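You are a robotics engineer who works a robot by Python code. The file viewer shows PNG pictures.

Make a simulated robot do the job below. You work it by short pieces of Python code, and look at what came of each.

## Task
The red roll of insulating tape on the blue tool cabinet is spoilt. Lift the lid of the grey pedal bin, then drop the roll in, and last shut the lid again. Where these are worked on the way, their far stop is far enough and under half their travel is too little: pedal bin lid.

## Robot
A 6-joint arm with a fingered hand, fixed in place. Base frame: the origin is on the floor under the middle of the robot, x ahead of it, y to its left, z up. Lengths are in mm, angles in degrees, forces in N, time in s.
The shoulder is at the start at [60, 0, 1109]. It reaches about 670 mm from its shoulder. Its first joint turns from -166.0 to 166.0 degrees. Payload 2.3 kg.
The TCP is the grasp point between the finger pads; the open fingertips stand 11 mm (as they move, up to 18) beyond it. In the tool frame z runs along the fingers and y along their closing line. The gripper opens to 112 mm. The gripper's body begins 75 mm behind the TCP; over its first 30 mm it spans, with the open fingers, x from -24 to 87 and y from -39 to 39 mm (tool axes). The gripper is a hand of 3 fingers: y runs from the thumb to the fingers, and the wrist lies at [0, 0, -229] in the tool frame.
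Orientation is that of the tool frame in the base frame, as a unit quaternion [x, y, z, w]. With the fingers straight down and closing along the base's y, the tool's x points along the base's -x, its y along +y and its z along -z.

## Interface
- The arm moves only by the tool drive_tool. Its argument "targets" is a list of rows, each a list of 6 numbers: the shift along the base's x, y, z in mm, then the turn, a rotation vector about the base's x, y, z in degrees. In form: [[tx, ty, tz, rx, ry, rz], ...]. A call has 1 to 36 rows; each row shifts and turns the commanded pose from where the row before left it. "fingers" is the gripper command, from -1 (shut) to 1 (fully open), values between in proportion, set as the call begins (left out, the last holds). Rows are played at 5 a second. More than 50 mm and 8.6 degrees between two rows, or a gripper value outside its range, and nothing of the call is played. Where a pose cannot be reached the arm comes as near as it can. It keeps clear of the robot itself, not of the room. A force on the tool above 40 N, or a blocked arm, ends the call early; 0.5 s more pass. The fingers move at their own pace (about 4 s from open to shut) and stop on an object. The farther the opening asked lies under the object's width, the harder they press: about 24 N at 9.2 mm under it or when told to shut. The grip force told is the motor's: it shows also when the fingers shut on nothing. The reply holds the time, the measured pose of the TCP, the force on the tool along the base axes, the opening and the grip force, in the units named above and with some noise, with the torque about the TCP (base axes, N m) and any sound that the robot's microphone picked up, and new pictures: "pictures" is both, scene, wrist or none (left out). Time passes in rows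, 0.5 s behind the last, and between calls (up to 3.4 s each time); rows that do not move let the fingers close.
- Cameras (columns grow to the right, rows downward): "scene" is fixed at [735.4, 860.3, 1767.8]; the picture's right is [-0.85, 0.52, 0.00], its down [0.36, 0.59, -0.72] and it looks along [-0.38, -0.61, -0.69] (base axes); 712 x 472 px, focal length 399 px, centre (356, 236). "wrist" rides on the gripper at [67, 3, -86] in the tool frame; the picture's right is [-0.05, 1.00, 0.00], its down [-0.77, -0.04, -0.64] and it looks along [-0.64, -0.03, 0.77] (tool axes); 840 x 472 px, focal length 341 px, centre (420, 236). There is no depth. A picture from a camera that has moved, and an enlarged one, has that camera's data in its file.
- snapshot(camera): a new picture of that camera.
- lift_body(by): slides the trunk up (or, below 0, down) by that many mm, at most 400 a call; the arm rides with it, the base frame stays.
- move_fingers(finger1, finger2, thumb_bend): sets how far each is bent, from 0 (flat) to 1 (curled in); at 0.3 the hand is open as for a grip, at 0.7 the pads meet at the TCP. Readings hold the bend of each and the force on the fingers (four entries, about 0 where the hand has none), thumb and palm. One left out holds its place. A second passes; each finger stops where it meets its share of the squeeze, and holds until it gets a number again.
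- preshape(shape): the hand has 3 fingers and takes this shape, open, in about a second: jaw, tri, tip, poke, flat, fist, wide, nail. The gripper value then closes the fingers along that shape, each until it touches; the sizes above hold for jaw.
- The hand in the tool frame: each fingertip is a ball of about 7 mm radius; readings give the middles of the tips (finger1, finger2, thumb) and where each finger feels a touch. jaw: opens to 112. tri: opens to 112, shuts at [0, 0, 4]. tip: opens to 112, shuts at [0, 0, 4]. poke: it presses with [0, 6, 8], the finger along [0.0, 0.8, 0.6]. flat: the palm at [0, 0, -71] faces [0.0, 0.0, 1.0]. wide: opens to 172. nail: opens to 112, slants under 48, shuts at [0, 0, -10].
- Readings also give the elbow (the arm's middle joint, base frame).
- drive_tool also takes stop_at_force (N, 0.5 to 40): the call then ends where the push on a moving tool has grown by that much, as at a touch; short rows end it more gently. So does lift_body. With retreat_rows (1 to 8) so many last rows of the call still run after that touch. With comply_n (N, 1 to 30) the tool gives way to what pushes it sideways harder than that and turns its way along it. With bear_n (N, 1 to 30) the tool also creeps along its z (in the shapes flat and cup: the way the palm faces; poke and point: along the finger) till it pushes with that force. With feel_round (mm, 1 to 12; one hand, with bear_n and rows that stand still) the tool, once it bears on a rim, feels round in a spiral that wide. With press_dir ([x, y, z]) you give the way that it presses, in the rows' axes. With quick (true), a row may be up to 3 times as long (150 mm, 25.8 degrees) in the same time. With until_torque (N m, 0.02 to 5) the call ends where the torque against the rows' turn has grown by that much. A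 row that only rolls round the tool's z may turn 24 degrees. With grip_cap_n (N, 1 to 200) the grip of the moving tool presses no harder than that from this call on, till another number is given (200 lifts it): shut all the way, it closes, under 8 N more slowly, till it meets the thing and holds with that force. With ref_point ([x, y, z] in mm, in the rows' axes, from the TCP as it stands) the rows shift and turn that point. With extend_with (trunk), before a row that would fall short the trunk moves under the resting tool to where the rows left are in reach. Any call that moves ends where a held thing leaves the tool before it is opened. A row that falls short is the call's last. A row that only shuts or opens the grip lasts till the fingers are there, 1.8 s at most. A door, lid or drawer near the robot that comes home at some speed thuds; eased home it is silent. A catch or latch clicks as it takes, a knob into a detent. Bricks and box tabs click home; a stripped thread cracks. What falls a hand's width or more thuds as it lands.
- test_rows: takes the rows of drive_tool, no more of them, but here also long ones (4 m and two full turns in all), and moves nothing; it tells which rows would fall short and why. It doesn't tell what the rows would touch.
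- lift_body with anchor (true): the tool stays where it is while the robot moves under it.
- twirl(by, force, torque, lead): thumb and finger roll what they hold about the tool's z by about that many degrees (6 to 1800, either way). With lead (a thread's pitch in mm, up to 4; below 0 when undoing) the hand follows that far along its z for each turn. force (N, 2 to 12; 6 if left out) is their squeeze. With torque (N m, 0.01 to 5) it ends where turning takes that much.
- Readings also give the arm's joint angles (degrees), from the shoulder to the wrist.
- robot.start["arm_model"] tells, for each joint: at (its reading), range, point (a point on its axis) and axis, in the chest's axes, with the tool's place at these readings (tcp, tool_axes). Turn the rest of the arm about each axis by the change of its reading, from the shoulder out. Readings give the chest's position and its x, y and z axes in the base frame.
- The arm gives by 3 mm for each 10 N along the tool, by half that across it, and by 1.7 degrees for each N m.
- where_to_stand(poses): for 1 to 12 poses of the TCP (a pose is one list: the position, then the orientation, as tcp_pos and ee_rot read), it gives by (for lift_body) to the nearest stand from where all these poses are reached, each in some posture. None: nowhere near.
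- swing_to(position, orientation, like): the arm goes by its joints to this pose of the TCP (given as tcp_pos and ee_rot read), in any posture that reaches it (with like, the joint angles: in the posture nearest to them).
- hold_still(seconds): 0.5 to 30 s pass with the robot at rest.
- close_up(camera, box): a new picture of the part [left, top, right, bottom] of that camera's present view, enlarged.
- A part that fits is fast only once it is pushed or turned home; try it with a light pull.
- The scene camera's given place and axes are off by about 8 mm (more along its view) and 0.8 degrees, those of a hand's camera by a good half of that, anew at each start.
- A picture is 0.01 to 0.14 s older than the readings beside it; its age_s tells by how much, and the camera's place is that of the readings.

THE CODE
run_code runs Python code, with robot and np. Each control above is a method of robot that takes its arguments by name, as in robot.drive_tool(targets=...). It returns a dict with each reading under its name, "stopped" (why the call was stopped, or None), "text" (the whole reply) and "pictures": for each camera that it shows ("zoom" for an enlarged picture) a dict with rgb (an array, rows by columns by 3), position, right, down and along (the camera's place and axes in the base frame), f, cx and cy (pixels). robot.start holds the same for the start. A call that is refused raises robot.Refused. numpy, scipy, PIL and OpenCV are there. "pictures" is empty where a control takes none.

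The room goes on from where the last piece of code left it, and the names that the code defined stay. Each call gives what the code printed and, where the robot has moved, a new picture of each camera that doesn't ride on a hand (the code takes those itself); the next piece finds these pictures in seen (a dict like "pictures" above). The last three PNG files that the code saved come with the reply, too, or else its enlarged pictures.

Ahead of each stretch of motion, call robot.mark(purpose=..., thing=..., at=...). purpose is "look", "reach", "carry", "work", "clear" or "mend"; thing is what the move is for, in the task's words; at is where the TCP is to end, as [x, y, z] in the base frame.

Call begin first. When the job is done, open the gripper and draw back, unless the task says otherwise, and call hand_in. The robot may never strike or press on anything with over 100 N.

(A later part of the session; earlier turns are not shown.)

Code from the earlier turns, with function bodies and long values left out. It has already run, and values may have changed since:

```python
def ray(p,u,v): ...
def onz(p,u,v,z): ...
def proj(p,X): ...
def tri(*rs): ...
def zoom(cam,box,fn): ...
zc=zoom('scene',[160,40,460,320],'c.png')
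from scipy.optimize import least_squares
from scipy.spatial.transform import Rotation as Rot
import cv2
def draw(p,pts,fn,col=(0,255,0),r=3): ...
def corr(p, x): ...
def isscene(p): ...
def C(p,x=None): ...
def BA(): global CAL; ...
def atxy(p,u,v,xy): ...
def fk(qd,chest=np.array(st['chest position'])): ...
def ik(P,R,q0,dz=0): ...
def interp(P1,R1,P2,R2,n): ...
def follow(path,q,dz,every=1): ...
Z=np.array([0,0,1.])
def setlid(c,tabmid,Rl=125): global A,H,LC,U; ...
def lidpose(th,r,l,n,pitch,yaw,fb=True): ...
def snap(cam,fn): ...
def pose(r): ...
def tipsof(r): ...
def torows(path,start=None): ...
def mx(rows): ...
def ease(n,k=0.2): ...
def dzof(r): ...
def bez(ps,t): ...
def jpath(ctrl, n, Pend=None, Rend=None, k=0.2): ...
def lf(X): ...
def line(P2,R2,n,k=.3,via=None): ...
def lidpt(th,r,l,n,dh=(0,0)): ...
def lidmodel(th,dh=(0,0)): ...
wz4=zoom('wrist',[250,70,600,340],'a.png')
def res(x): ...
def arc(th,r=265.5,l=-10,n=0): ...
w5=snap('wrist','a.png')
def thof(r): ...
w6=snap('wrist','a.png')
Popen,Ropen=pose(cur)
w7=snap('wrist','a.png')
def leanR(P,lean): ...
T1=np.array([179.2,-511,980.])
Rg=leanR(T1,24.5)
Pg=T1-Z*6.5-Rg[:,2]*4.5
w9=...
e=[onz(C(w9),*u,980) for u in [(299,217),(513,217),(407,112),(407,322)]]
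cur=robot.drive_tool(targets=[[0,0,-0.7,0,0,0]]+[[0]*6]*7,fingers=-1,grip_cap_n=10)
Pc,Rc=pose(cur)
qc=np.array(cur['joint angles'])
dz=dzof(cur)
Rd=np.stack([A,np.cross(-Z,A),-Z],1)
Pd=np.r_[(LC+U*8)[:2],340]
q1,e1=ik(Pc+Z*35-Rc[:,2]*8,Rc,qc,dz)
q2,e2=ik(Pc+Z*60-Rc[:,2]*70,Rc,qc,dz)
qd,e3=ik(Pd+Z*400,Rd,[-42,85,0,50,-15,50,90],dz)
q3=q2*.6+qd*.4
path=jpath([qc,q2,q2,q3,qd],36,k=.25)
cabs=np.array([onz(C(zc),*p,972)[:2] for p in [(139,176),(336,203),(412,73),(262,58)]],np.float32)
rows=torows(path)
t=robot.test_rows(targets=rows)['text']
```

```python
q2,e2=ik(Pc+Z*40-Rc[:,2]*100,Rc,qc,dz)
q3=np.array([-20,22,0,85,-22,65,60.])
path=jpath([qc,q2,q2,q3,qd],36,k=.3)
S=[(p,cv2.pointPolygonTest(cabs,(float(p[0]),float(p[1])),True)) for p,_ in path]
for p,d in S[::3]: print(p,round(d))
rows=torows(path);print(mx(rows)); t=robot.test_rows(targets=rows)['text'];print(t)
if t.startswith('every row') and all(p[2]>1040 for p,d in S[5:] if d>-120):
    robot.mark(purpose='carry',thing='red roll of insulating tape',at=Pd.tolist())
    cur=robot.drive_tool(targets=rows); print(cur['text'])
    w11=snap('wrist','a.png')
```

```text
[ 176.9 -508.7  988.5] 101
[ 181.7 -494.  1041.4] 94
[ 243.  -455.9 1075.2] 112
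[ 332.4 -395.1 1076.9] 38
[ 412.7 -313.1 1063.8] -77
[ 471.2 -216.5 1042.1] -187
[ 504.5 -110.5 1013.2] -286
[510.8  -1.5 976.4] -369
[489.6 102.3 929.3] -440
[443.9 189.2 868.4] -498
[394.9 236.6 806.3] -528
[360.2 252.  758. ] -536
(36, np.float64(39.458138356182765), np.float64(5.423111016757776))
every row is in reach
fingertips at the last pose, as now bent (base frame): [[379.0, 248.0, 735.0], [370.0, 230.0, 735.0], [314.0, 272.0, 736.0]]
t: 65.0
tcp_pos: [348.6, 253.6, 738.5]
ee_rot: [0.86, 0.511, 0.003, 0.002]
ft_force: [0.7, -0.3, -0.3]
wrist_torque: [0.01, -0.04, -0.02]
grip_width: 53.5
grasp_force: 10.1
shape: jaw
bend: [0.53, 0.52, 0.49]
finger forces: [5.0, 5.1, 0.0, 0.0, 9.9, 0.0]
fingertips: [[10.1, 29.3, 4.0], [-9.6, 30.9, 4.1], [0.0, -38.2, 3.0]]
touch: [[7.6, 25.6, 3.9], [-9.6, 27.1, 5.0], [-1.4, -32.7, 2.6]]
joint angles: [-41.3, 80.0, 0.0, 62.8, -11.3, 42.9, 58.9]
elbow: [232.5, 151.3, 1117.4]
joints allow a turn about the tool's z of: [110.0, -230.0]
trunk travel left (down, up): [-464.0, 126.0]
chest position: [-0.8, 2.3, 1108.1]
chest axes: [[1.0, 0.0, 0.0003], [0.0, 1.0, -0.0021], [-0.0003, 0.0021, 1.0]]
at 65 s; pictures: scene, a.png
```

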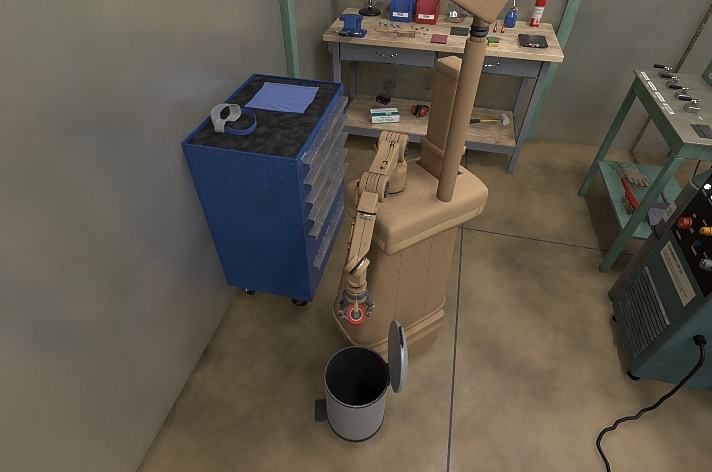

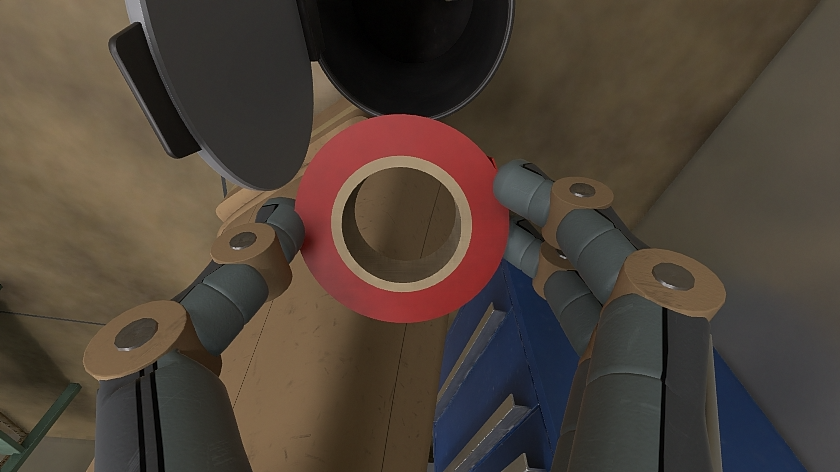

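```python
cur=robot.lift_body(by=-400); print(cur['text'])
w12=snap('wrist','a.png'); zs12=zoom('scene',[270,270,450,450],'b.png')
```

```text
t: 71.0
tcp_pos: [348.2, 254.7, 339.3]
ee_rot: [0.861, 0.509, 0.002, 0.0]
ft_force: [-0.5, 0.1, -0.6]
wrist_torque: [0.01, -0.01, 0.04]
grip_width: 53.5
grasp_force: 9.8
shape: jaw
bend: [0.53, 0.52, 0.49]
finger forces: [4.9, 5.2, 0.0, 0.0, 9.9, 0.0]
fingertips: [[10.1, 29.3, 4.0], [-9.6, 30.9, 4.1], [0.0, -38.2, 3.0]]
touch: [[7.4, 26.2, 4.1], [-9.4, 27.4, 5.3], [-1.0, -33.3, 2.8]]
joint angles: [-41.4, 80.4, 0.0, 62.2, -11.3, 43.1, 59.0]
elbow: [234.8, 152.7, 721.0]
trunk travel left (down, up): [-64.0, 526.0]
chest position: [-0.1, 1.3, 710.8]
chest axes: [[1.0, 0.0, 0.0003], [0.0, 1.0, -0.002], [-0.0003, 0.002, 1.0]]
at 71 s; pictures: scene, a.png, b.png
```

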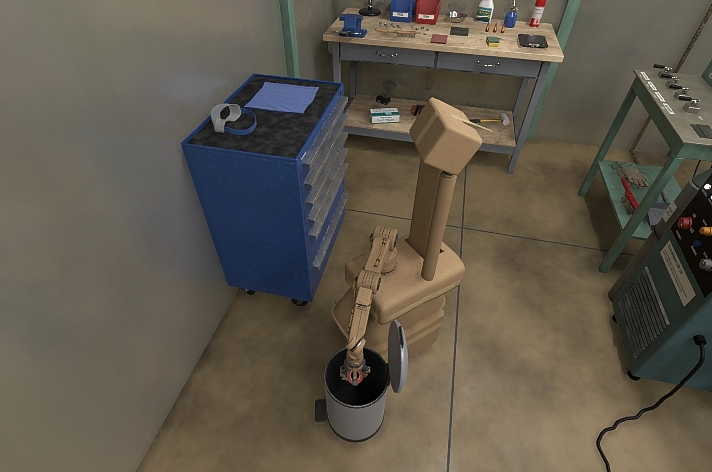

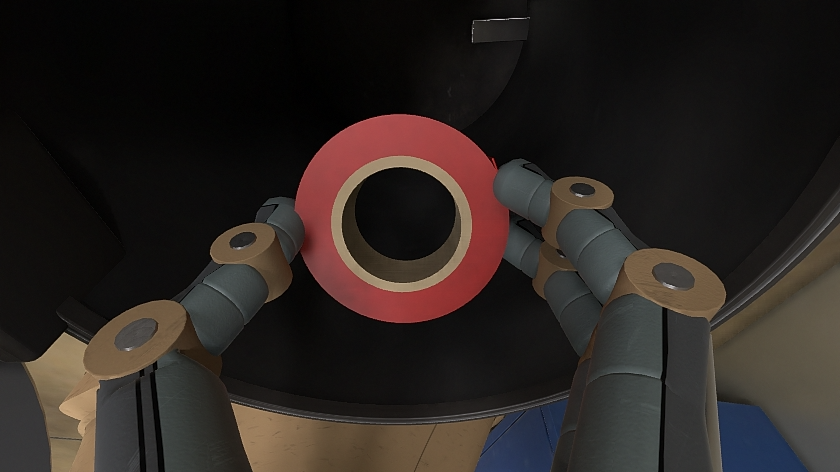

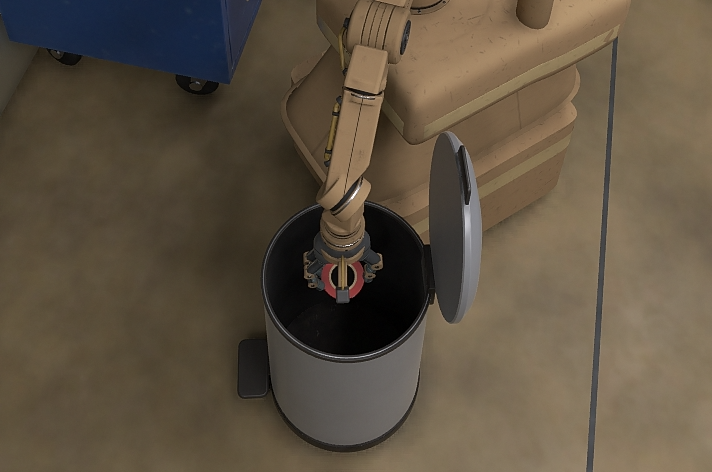

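```python
robot.mark(purpose='clear',thing='red roll of insulating tape',at=list(cur['tcp_pos']))
cur=robot.drive_tool(targets=[[0]*6],fingers=0.55); print(cur['text'])
w13=snap('wrist','a.png'); zs13=zoom('scene',[300,310,430,440],'b.png')
```

```text
t: 72.6
tcp_pos: [348.2, 254.8, 339.1]
ee_rot: [0.861, 0.509, 0.002, 0.0]
ft_force: [-0.6, -0.2, 0.6]
mean force: [0.05, 0.05, -0.37]
wrist_torque: [0.03, -0.04, 0.0]
grip_width: 86.8
grasp_force: 0.1
shape: jaw
bend: [0.39, 0.39, 0.39]
finger forces: [0.0, 0.0, 0.1, 0.1, 0.0, 0.1]
fingertips: [[10.2, 50.3, 4.7], [-10.2, 50.5, 5.5], [0.2, -51.0, 4.1]]
joint angles: [-41.4, 80.5, 0.0, 62.2, -11.3, 43.1, 59.0]
elbow: [230.7, 154.2, 718.4]
joints allow a turn about the tool's z of: [110.0, -230.0]
trunk travel left (down, up): [-64.0, 526.0]
chest position: [-0.1, 1.2, 710.8]
chest axes: [[1.0, 0.0, 0.0003], [0.0, 1.0, -0.002], [-0.0003, 0.002, 1.0]]
heard: thud
at 73 s; pictures: scene, a.png, b.png
```

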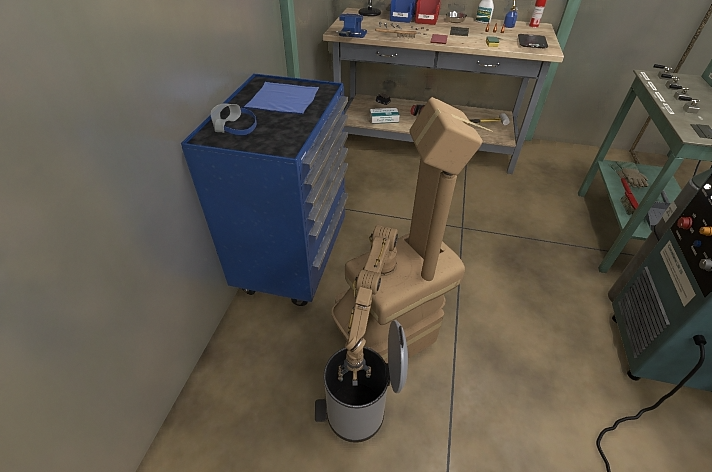

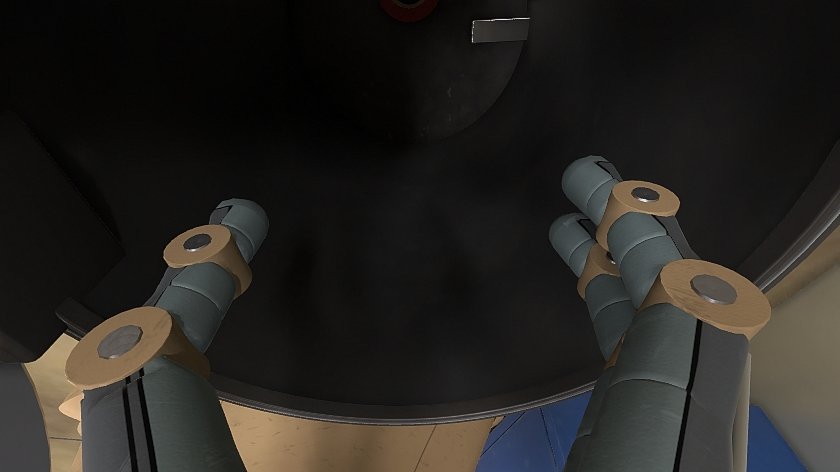

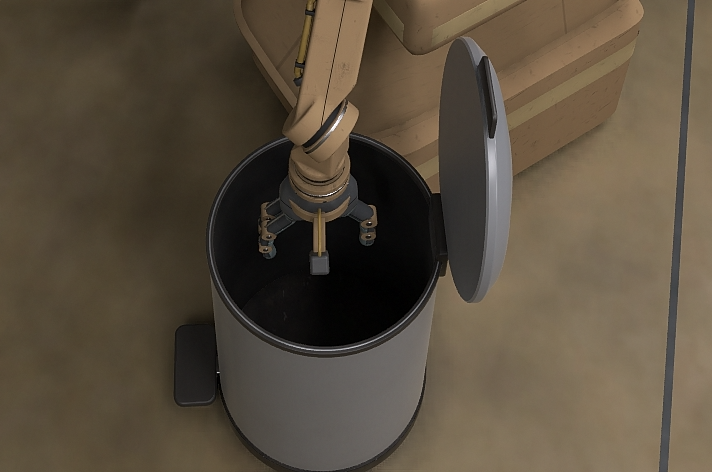

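```python
obs=[(wz4,0,(269.3,34.5,0),(339,60),4),(wz4,0,(245.2,-34.5,0),(440,443),8),
 (w5,1,(269.3,34.5,0),(400,62),3),(w5,1,(245.2,-34.5,0),(431,299),3),
 (w6,2,(245.2,34.5,0),(407,31),3),(w6,2,(245.2,-34.5,0),(430,284),3),
 (w7,2,(245.2,34.5,0),(386,38),2),(w7,2,(245.2,-34.5,0),(405,225),2),
 (w11,2,(269.3,34.5,0),(105,41),2),(w11,2,(269.3,-34.5,0),(169,161),2),(w11,2,(245.2,34.5,-3.5),(139,21),3),(w11,2,(245.2,-34.5,-3.5),(202,150),3),
 (zs13,2,(269.3,34.5,0),(498,121),3),(zs13,2,(269.3,-34.5,0),(488,54),3)]
def res(x): return np.concatenate([(proj(C(p),lidpt(x[i],X[0],X[1]+x[5],X[2],x[3:5]))-u)/s for p,i,X,u,s in obs])
o=least_squares(res,[30,64.5,95,0,0,0]);print(o.x,o.fun)
DH=tuple(o.x[3:5]); THO=o.x[2]
def arc(th,r=265.5,l=-10,n=0):
    return lidpt(th,r,l,n,DH),lidpose(th,r,l,n,28-th*.24,12+min(th,85)*.78)[1]
print(arc(THO,n=-2)[0],Popen)
draw(C(w11),lidmodel(THO,DH),'a.png',r=2);draw(C(w6),lidmodel(THO,DH),'b.png',r=2);draw(C(w5),lidmodel(o.x[1],DH),'c.png',r=2)
```

```text
[ 27.4  59.5  88.3 -17.4 -14.7   1.8] [ 0.1 -1.2 -2.1 -4.2  1.5 -2.7 -4.6 -9.3  2.9  6.7 -0.5 -6.8  1.6  7.3
 -0.4 -5.4 -3.   1.6  0.2  3.2 -1.3  4.7 -2.9  0.  -0.3 -1.8 -0.5 -1.5]
[207.4 319.2 625.8] [200.2 323.  615.4]
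at 73 s; pictures: a.png, b.png, c.png
```

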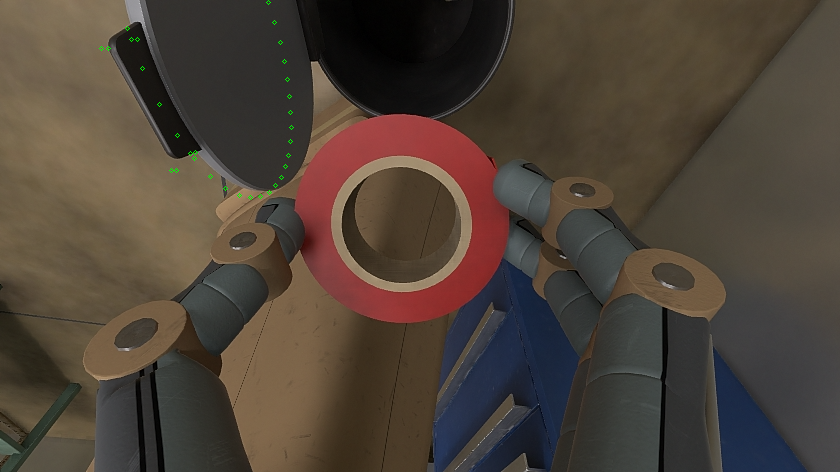

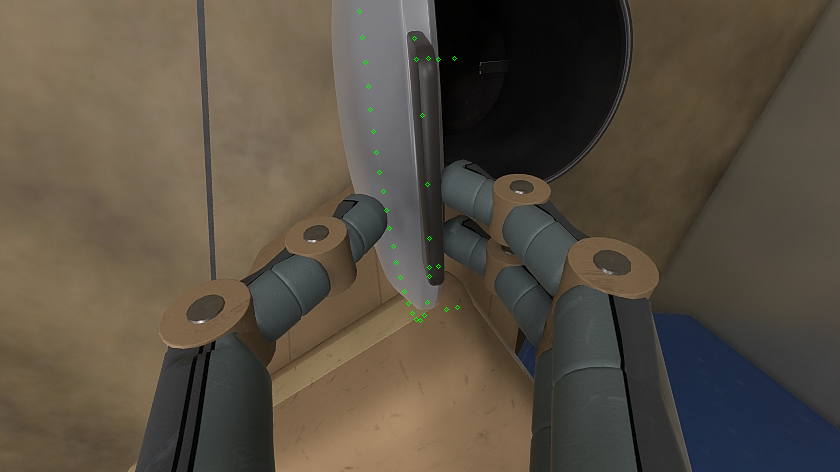

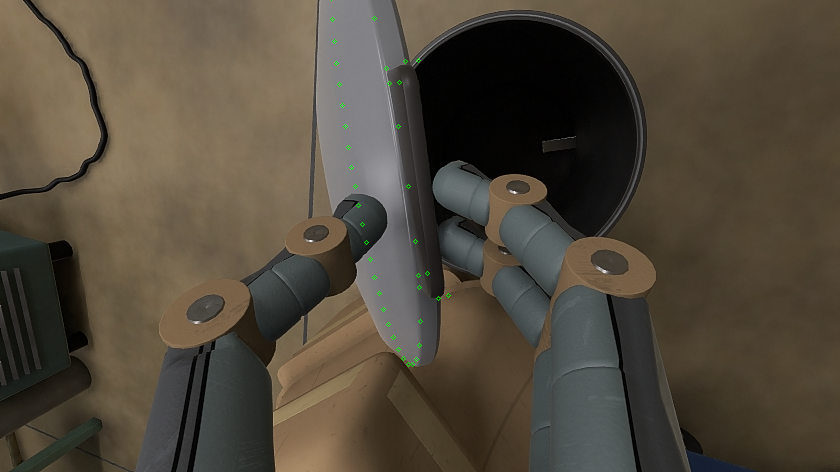

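```python
DH=(0,-4)
Pt,Rt=arc(94.5,l=-8)
Pc,Rc=pose(cur); rv=Rot.from_matrix(Rt@Rc.T).as_rotvec()
ctrl=[Pc,Pc+Z*230,np.r_[Pc[:2],740],Pt+Z*100,Pt+Z*55-U*3,Pt]
ts=np.linspace(0,1,400); B=np.array([bez(ctrl,t) for t in ts]); s=np.r_[0,np.cumsum(np.linalg.norm(np.diff(B,axis=0),axis=1))];s/=s[-1]
n=28; tt=(np.arange(n)+.5)/n; v=np.minimum(1,np.minimum(tt/.15+.2,(1-tt)/.5+.08)); ss=np.cumsum(v)/v.sum()
path=[(bez(ctrl,np.interp(x,s,ts)),Rot.from_rotvec(rv*min(1,x/.9)).as_matrix()@Rc) for x in ss]
for p,_ in path[8::2]: print(round((p-Pt)@U),round(p[2]-Pt[2]),end=' | ')
rows=torows(path);print(mx(rows)); t=robot.test_rows(targets=rows)['text'];print(t)
ok=all(p[2]-Pt[2]>30 for p,_ in path if 8<(p-Pt)@U<80)
if t.startswith('every row') and ok:
    robot.mark(purpose='reach',thing='pedal bin lid',at=Pt.tolist())
    cur=robot.drive_tool(targets=rows,fingers=-0.4); print(cur['text'])
    w14=snap('wrist','a.png'); zs14=zoom('scene',[300,280,460,440],'b.png')
```

```text
151 -97 | 143 -50 | 129 -5 | 106 37 | 72 65 | 36 69 | 10 53 | 1 31 | 0 13 | 0 3 | (28, np.float64(23.715481771190834), np.float64(0.8053693642726165))
every row is in reach
fingertips at the last pose, as now bent (base frame): [[254.0, 307.0, 624.0], [245.0, 289.0, 620.0], [162.0, 346.0, 605.0]]
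t: 78.5
tcp_pos: [204.5, 321.8, 617.7]
ee_rot: [0.851, 0.509, 0.129, 0.024]
ft_force: [-0.2, -0.4, 0.2]
wrist_torque: [0.04, 0.04, 0.03]
grip_width: 34.4
grasp_force: 0.1
shape: jaw
bend: [0.58, 0.58, 0.58]
finger forces: [0.0, 0.0, 0.0, 0.1, 0.0, 0.0]
fingertips: [[10.2, 24.1, 4.2], [-9.7, 24.2, 4.5], [0.1, -25.2, 3.4]]
joint angles: [-73.3, 21.5, 0.0, 96.6, -31.7, 62.6, 92.6]
elbow: [91.6, 106.3, 910.6]
joints allow a turn about the tool's z of: [80.0, -260.0]
trunk travel left (down, up): [-64.0, 526.0]
chest position: [-0.6, 1.3, 710.8]
chest axes: [[1.0, 0.0, 0.0009], [0.0, 1.0, -0.0021], [-0.0009, 0.0021, 1.0]]
at 78 s; pictures: scene, a.png, b.png
```

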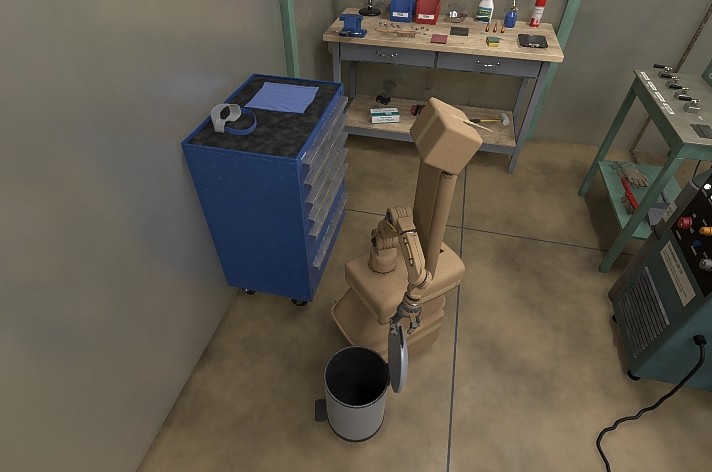

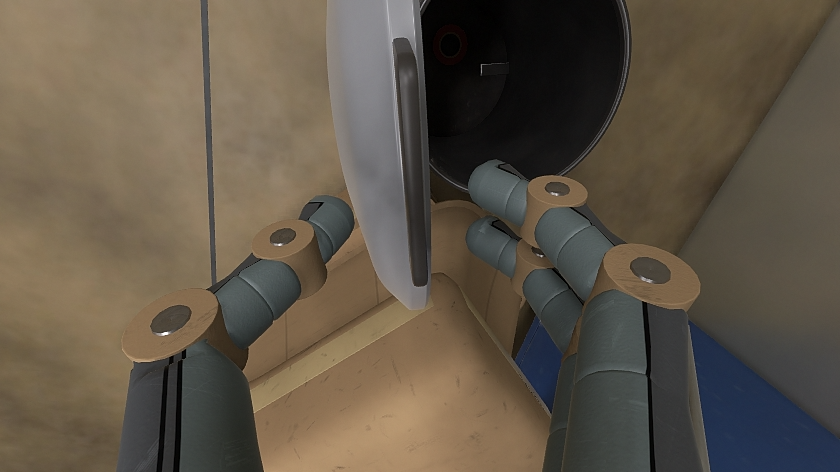

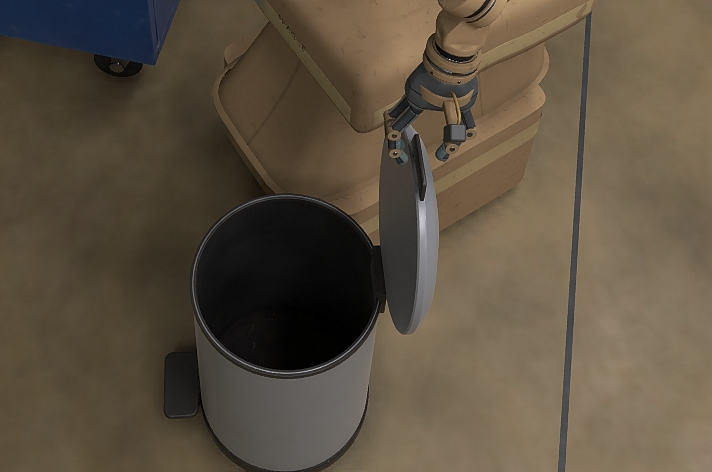

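```python
def arcd(th,n=0): return arc(th,r=np.interp(th,[10,40],[267.3,265.5]),l=np.interp(th,[0,94],[-10,-8]),n=n)
robot.mark(purpose='work',thing='pedal bin lid',at=arcd(0,-2)[0].tolist())
path=[arcd(94.5)]*3+[arcd(94.5-(94.5-8)*t) for t in ease(33,.2)]
rows=torows(path);print(mx(rows)); t=robot.test_rows(targets=rows)['text'];print(t)
if t.startswith('every row'):
    cur=robot.drive_tool(targets=rows,fingers=-0.75); print(cur['text']); print([lf(t) for t in tipsof(cur)])
    w15=snap('wrist','a.png'); zs15=zoom('scene',[270,290,430,450],'b.png')
```

```text
(36, np.float64(14.252392570449846), np.float64(3.673447023440963))
every row is in reach
fingertips at the last pose, as now bent (base frame): [[471.0, 172.0, 373.0], [451.0, 175.0, 371.0], [459.0, 197.0, 415.0]]
t: 86.2
tcp_pos: [458.3, 181.8, 394.6]
ee_rot: [0.858, -0.045, 0.104, -0.501]
ft_force: [0.6, -0.4, -1.0]
wrist_torque: [-0.01, -0.02, 0.01]
grip_width: 14.9
grasp_force: 0.0
shape: jaw
bend: [0.65, 0.65, 0.64]
finger forces: [0.1, 1.2, 0.1, 0.0, 0.0, 0.0]
fingertips: [[10.3, 14.2, 3.8], [-10.1, 14.1, 3.8], [-0.8, -14.2, 2.9]]
touch: [-, [-9.6, 9.3, 1.3], -]
joint angles: [2.3, 90.0, 0.0, 64.0, 68.1, 69.9, 2.0]
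elbow: [287.5, -12.2, 679.8]
joints allow a turn about the tool's z of: [170.0, -170.0]
trunk travel left (down, up): [-64.0, 526.0]
chest position: [1.0, 1.2, 710.0]
chest axes: [[1.0, 0.0, -0.0001], [0.0, 1.0, -0.0012], [0.0001, 0.0012, 1.0]]
[array([151.8, -10.1,  24.5]), array([132.6, -16.4,  21.9]), array([134.2,  -2.4,  48.2])]
at 86 s; pictures: scene, a.png, b.png
```

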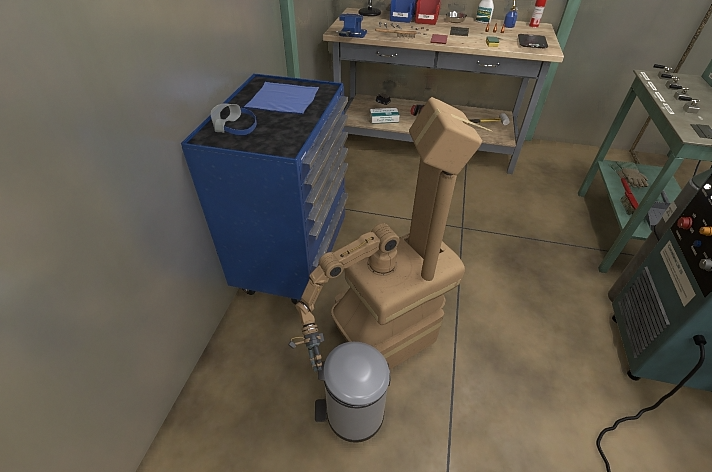

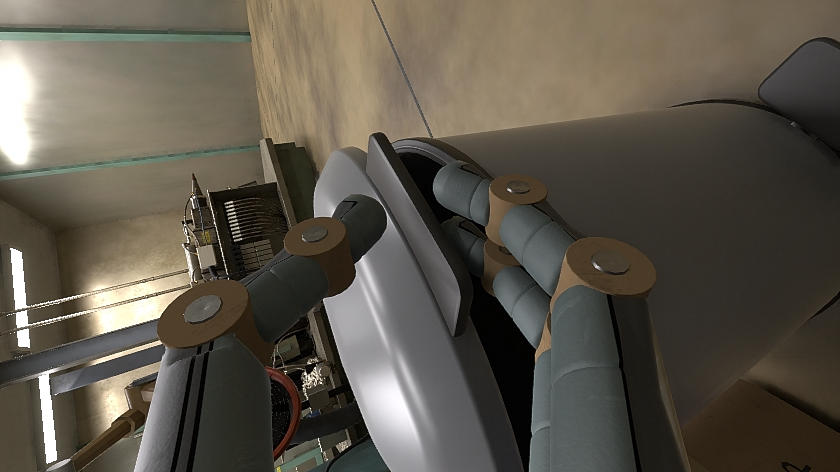

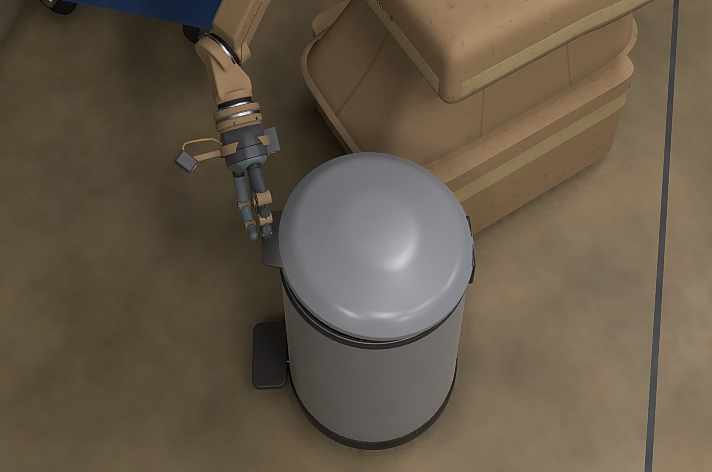

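```python
path=[arc(8*(1-t),r=268,l=-10,n=-1.5*t) for t in ease(11,.4)]
cur=robot.drive_tool(targets=torows(path),stop_at_force=4); print(cur['text']); print([lf(t) for t in tipsof(cur)])
w16=snap('wrist','a.png'); zs16=zoom('scene',[280,325,400,405],'b.png')
```

```text
t: 88.7
tcp_pos: [463.4, 180.4, 357.1]
ee_rot: [0.848, -0.121, 0.075, -0.511]
ft_force: [0.3, 0.8, -1.0]
wrist_torque: [-0.01, -0.03, -0.01]
grip_width: 14.4
grasp_force: 0.0
shape: jaw
bend: [0.65, 0.66, 0.64]
finger forces: [0.0, 0.1, 0.1, 0.0, 0.1, 0.1]
fingertips: [[10.3, 14.2, 3.8], [-10.1, 11.5, 4.2], [-0.8, -14.2, 2.9]]
joint angles: [2.4, 102.0, 0.0, 48.7, 68.0, 69.6, 14.3]
elbow: [277.0, -7.7, 631.4]
joints allow a turn about the tool's z of: [160.0, -180.0]
trunk travel left (down, up): [-64.0, 526.0]
chest position: [0.8, 1.1, 710.1]
chest axes: [[1.0, 0.0, 0.0001], [0.0, 1.0, -0.0012], [-0.0001, 0.0012, 1.0]]
[array([155.2, -10.4, -14.5]), array([134.9, -13.1, -12.4]), array([141.6,  -0.5,  11. ])]
at 89 s; pictures: scene, a.png, b.png
```

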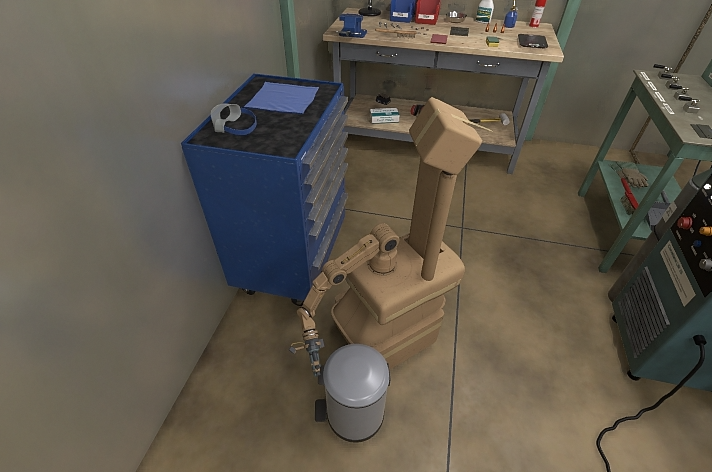

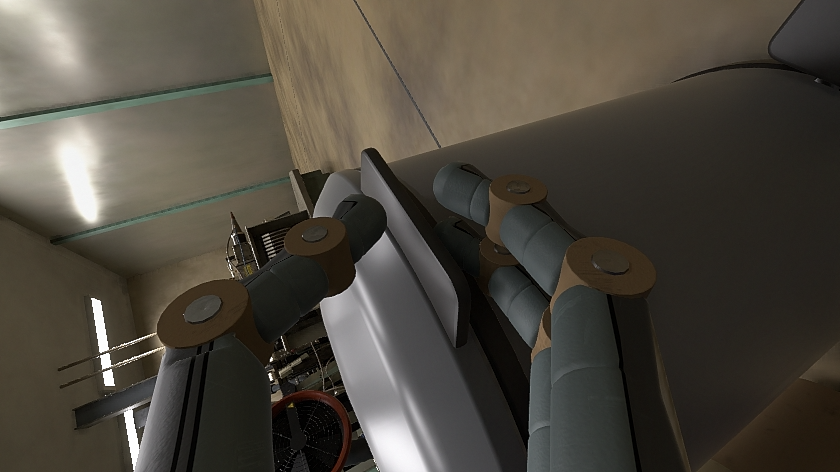

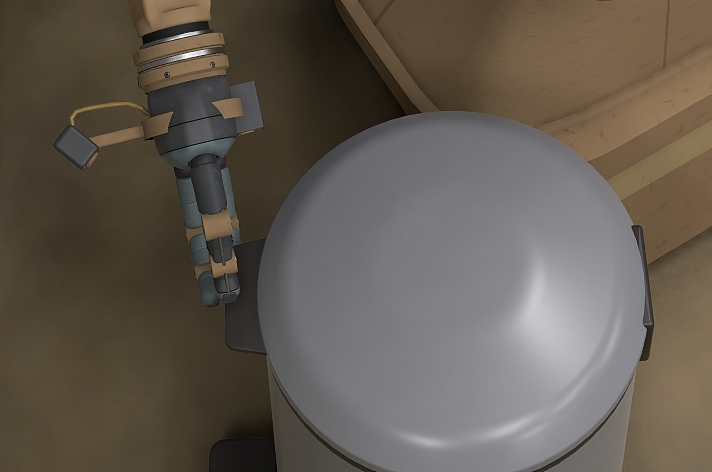

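```python
Pc,Rc=pose(cur); Pe=Pc-A*135+U*25+Z*150
path=[(Pc,Rc)]+line(Pe,Rc,16,k=.4,via=[Pc-A*55+U*14,Pc-A*120+U*25])
rows=torows(path);print(mx(rows)); t=robot.test_rows(targets=rows)['text'];print(t)
if t.startswith('every row'):
    robot.mark(purpose='clear',thing='pedal bin lid',at=Pe.tolist())
    cur=robot.drive_tool(targets=rows,fingers=1); print(cur['text'])
    w17=snap('wrist','a.png'); z17=zoom('scene',[290,320,420,460],'b.png'); z18=zoom('scene',[160,40,460,320],'c.png')
```

```text
(17, np.float64(22.826958355493364), np.float64(0.0))
every row is in reach
fingertips at the last pose, as now bent (base frame): [[429.0, 44.0, 492.0], [410.0, 51.0, 494.0], [423.0, 59.0, 518.0]]
t: 93.7
tcp_pos: [419.3, 48.8, 506.3]
ee_rot: [0.848, -0.121, 0.075, -0.511]
ft_force: [0.0, 0.1, -0.1]
wrist_torque: [-0.01, 0.03, -0.05]
grip_width: 112.1
grasp_force: 0.2
shape: jaw
bend: [0.3, 0.29, 0.24]
finger forces: [0.0, 0.0, 0.1, 0.0, 0.0, 0.1]
fingertips: [[9.6, 62.4, 5.1], [-10.5, 62.7, 4.2], [-0.4, -63.5, 3.8]]
joint angles: [25.6, 62.1, 0.0, 92.0, 45.8, 81.7, 4.0]
elbow: [255.3, -93.3, 790.5]
joints allow a turn about the tool's z of: [160.0, -170.0]
trunk travel left (down, up): [-64.0, 526.0]
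chest position: [0.7, 0.8, 710.0]
chest axes: [[1.0, 0.0, 0.0002], [0.0, 1.0, -0.0007], [-0.0002, 0.0007, 1.0]]
at 94 s; pictures: scene, a.png, b.png, c.png
```

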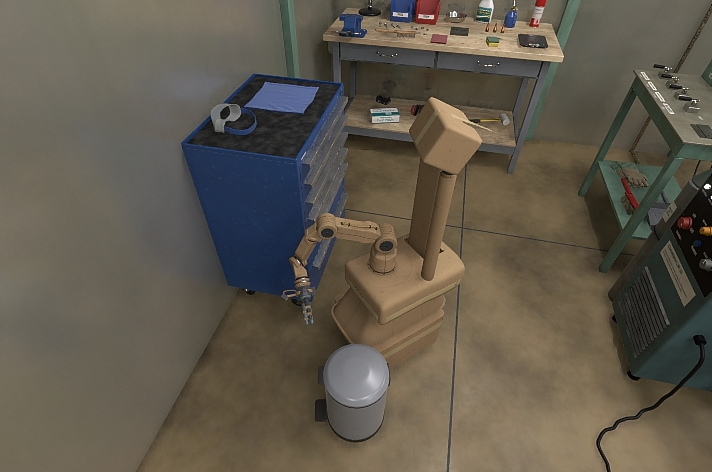

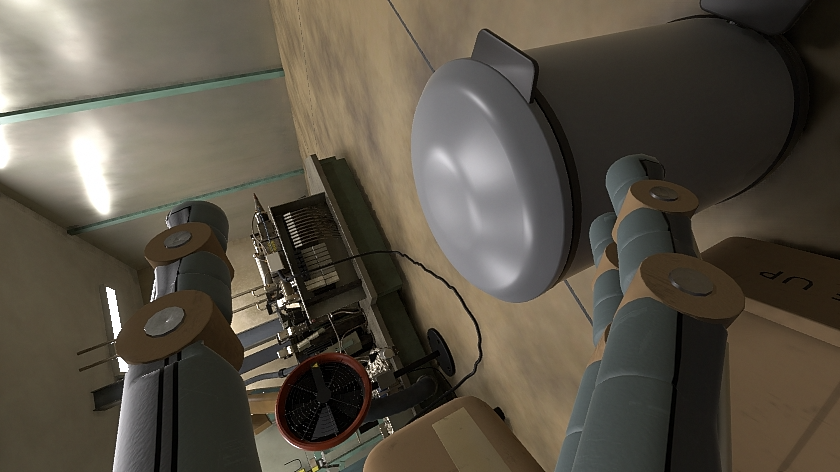

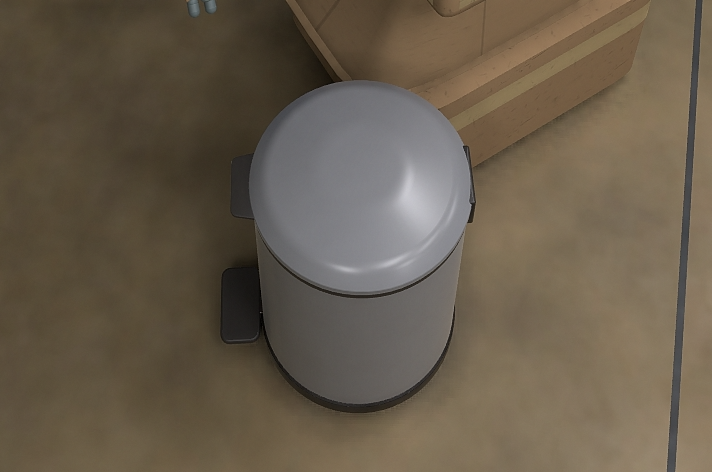

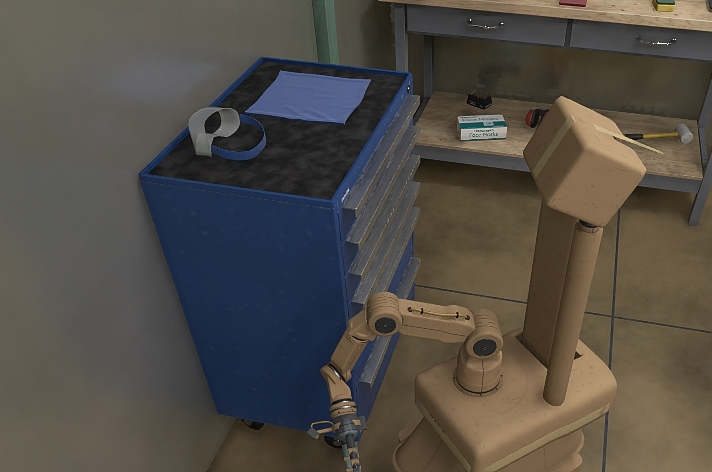

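Request:
hand_in()

```text
Handed in.
```

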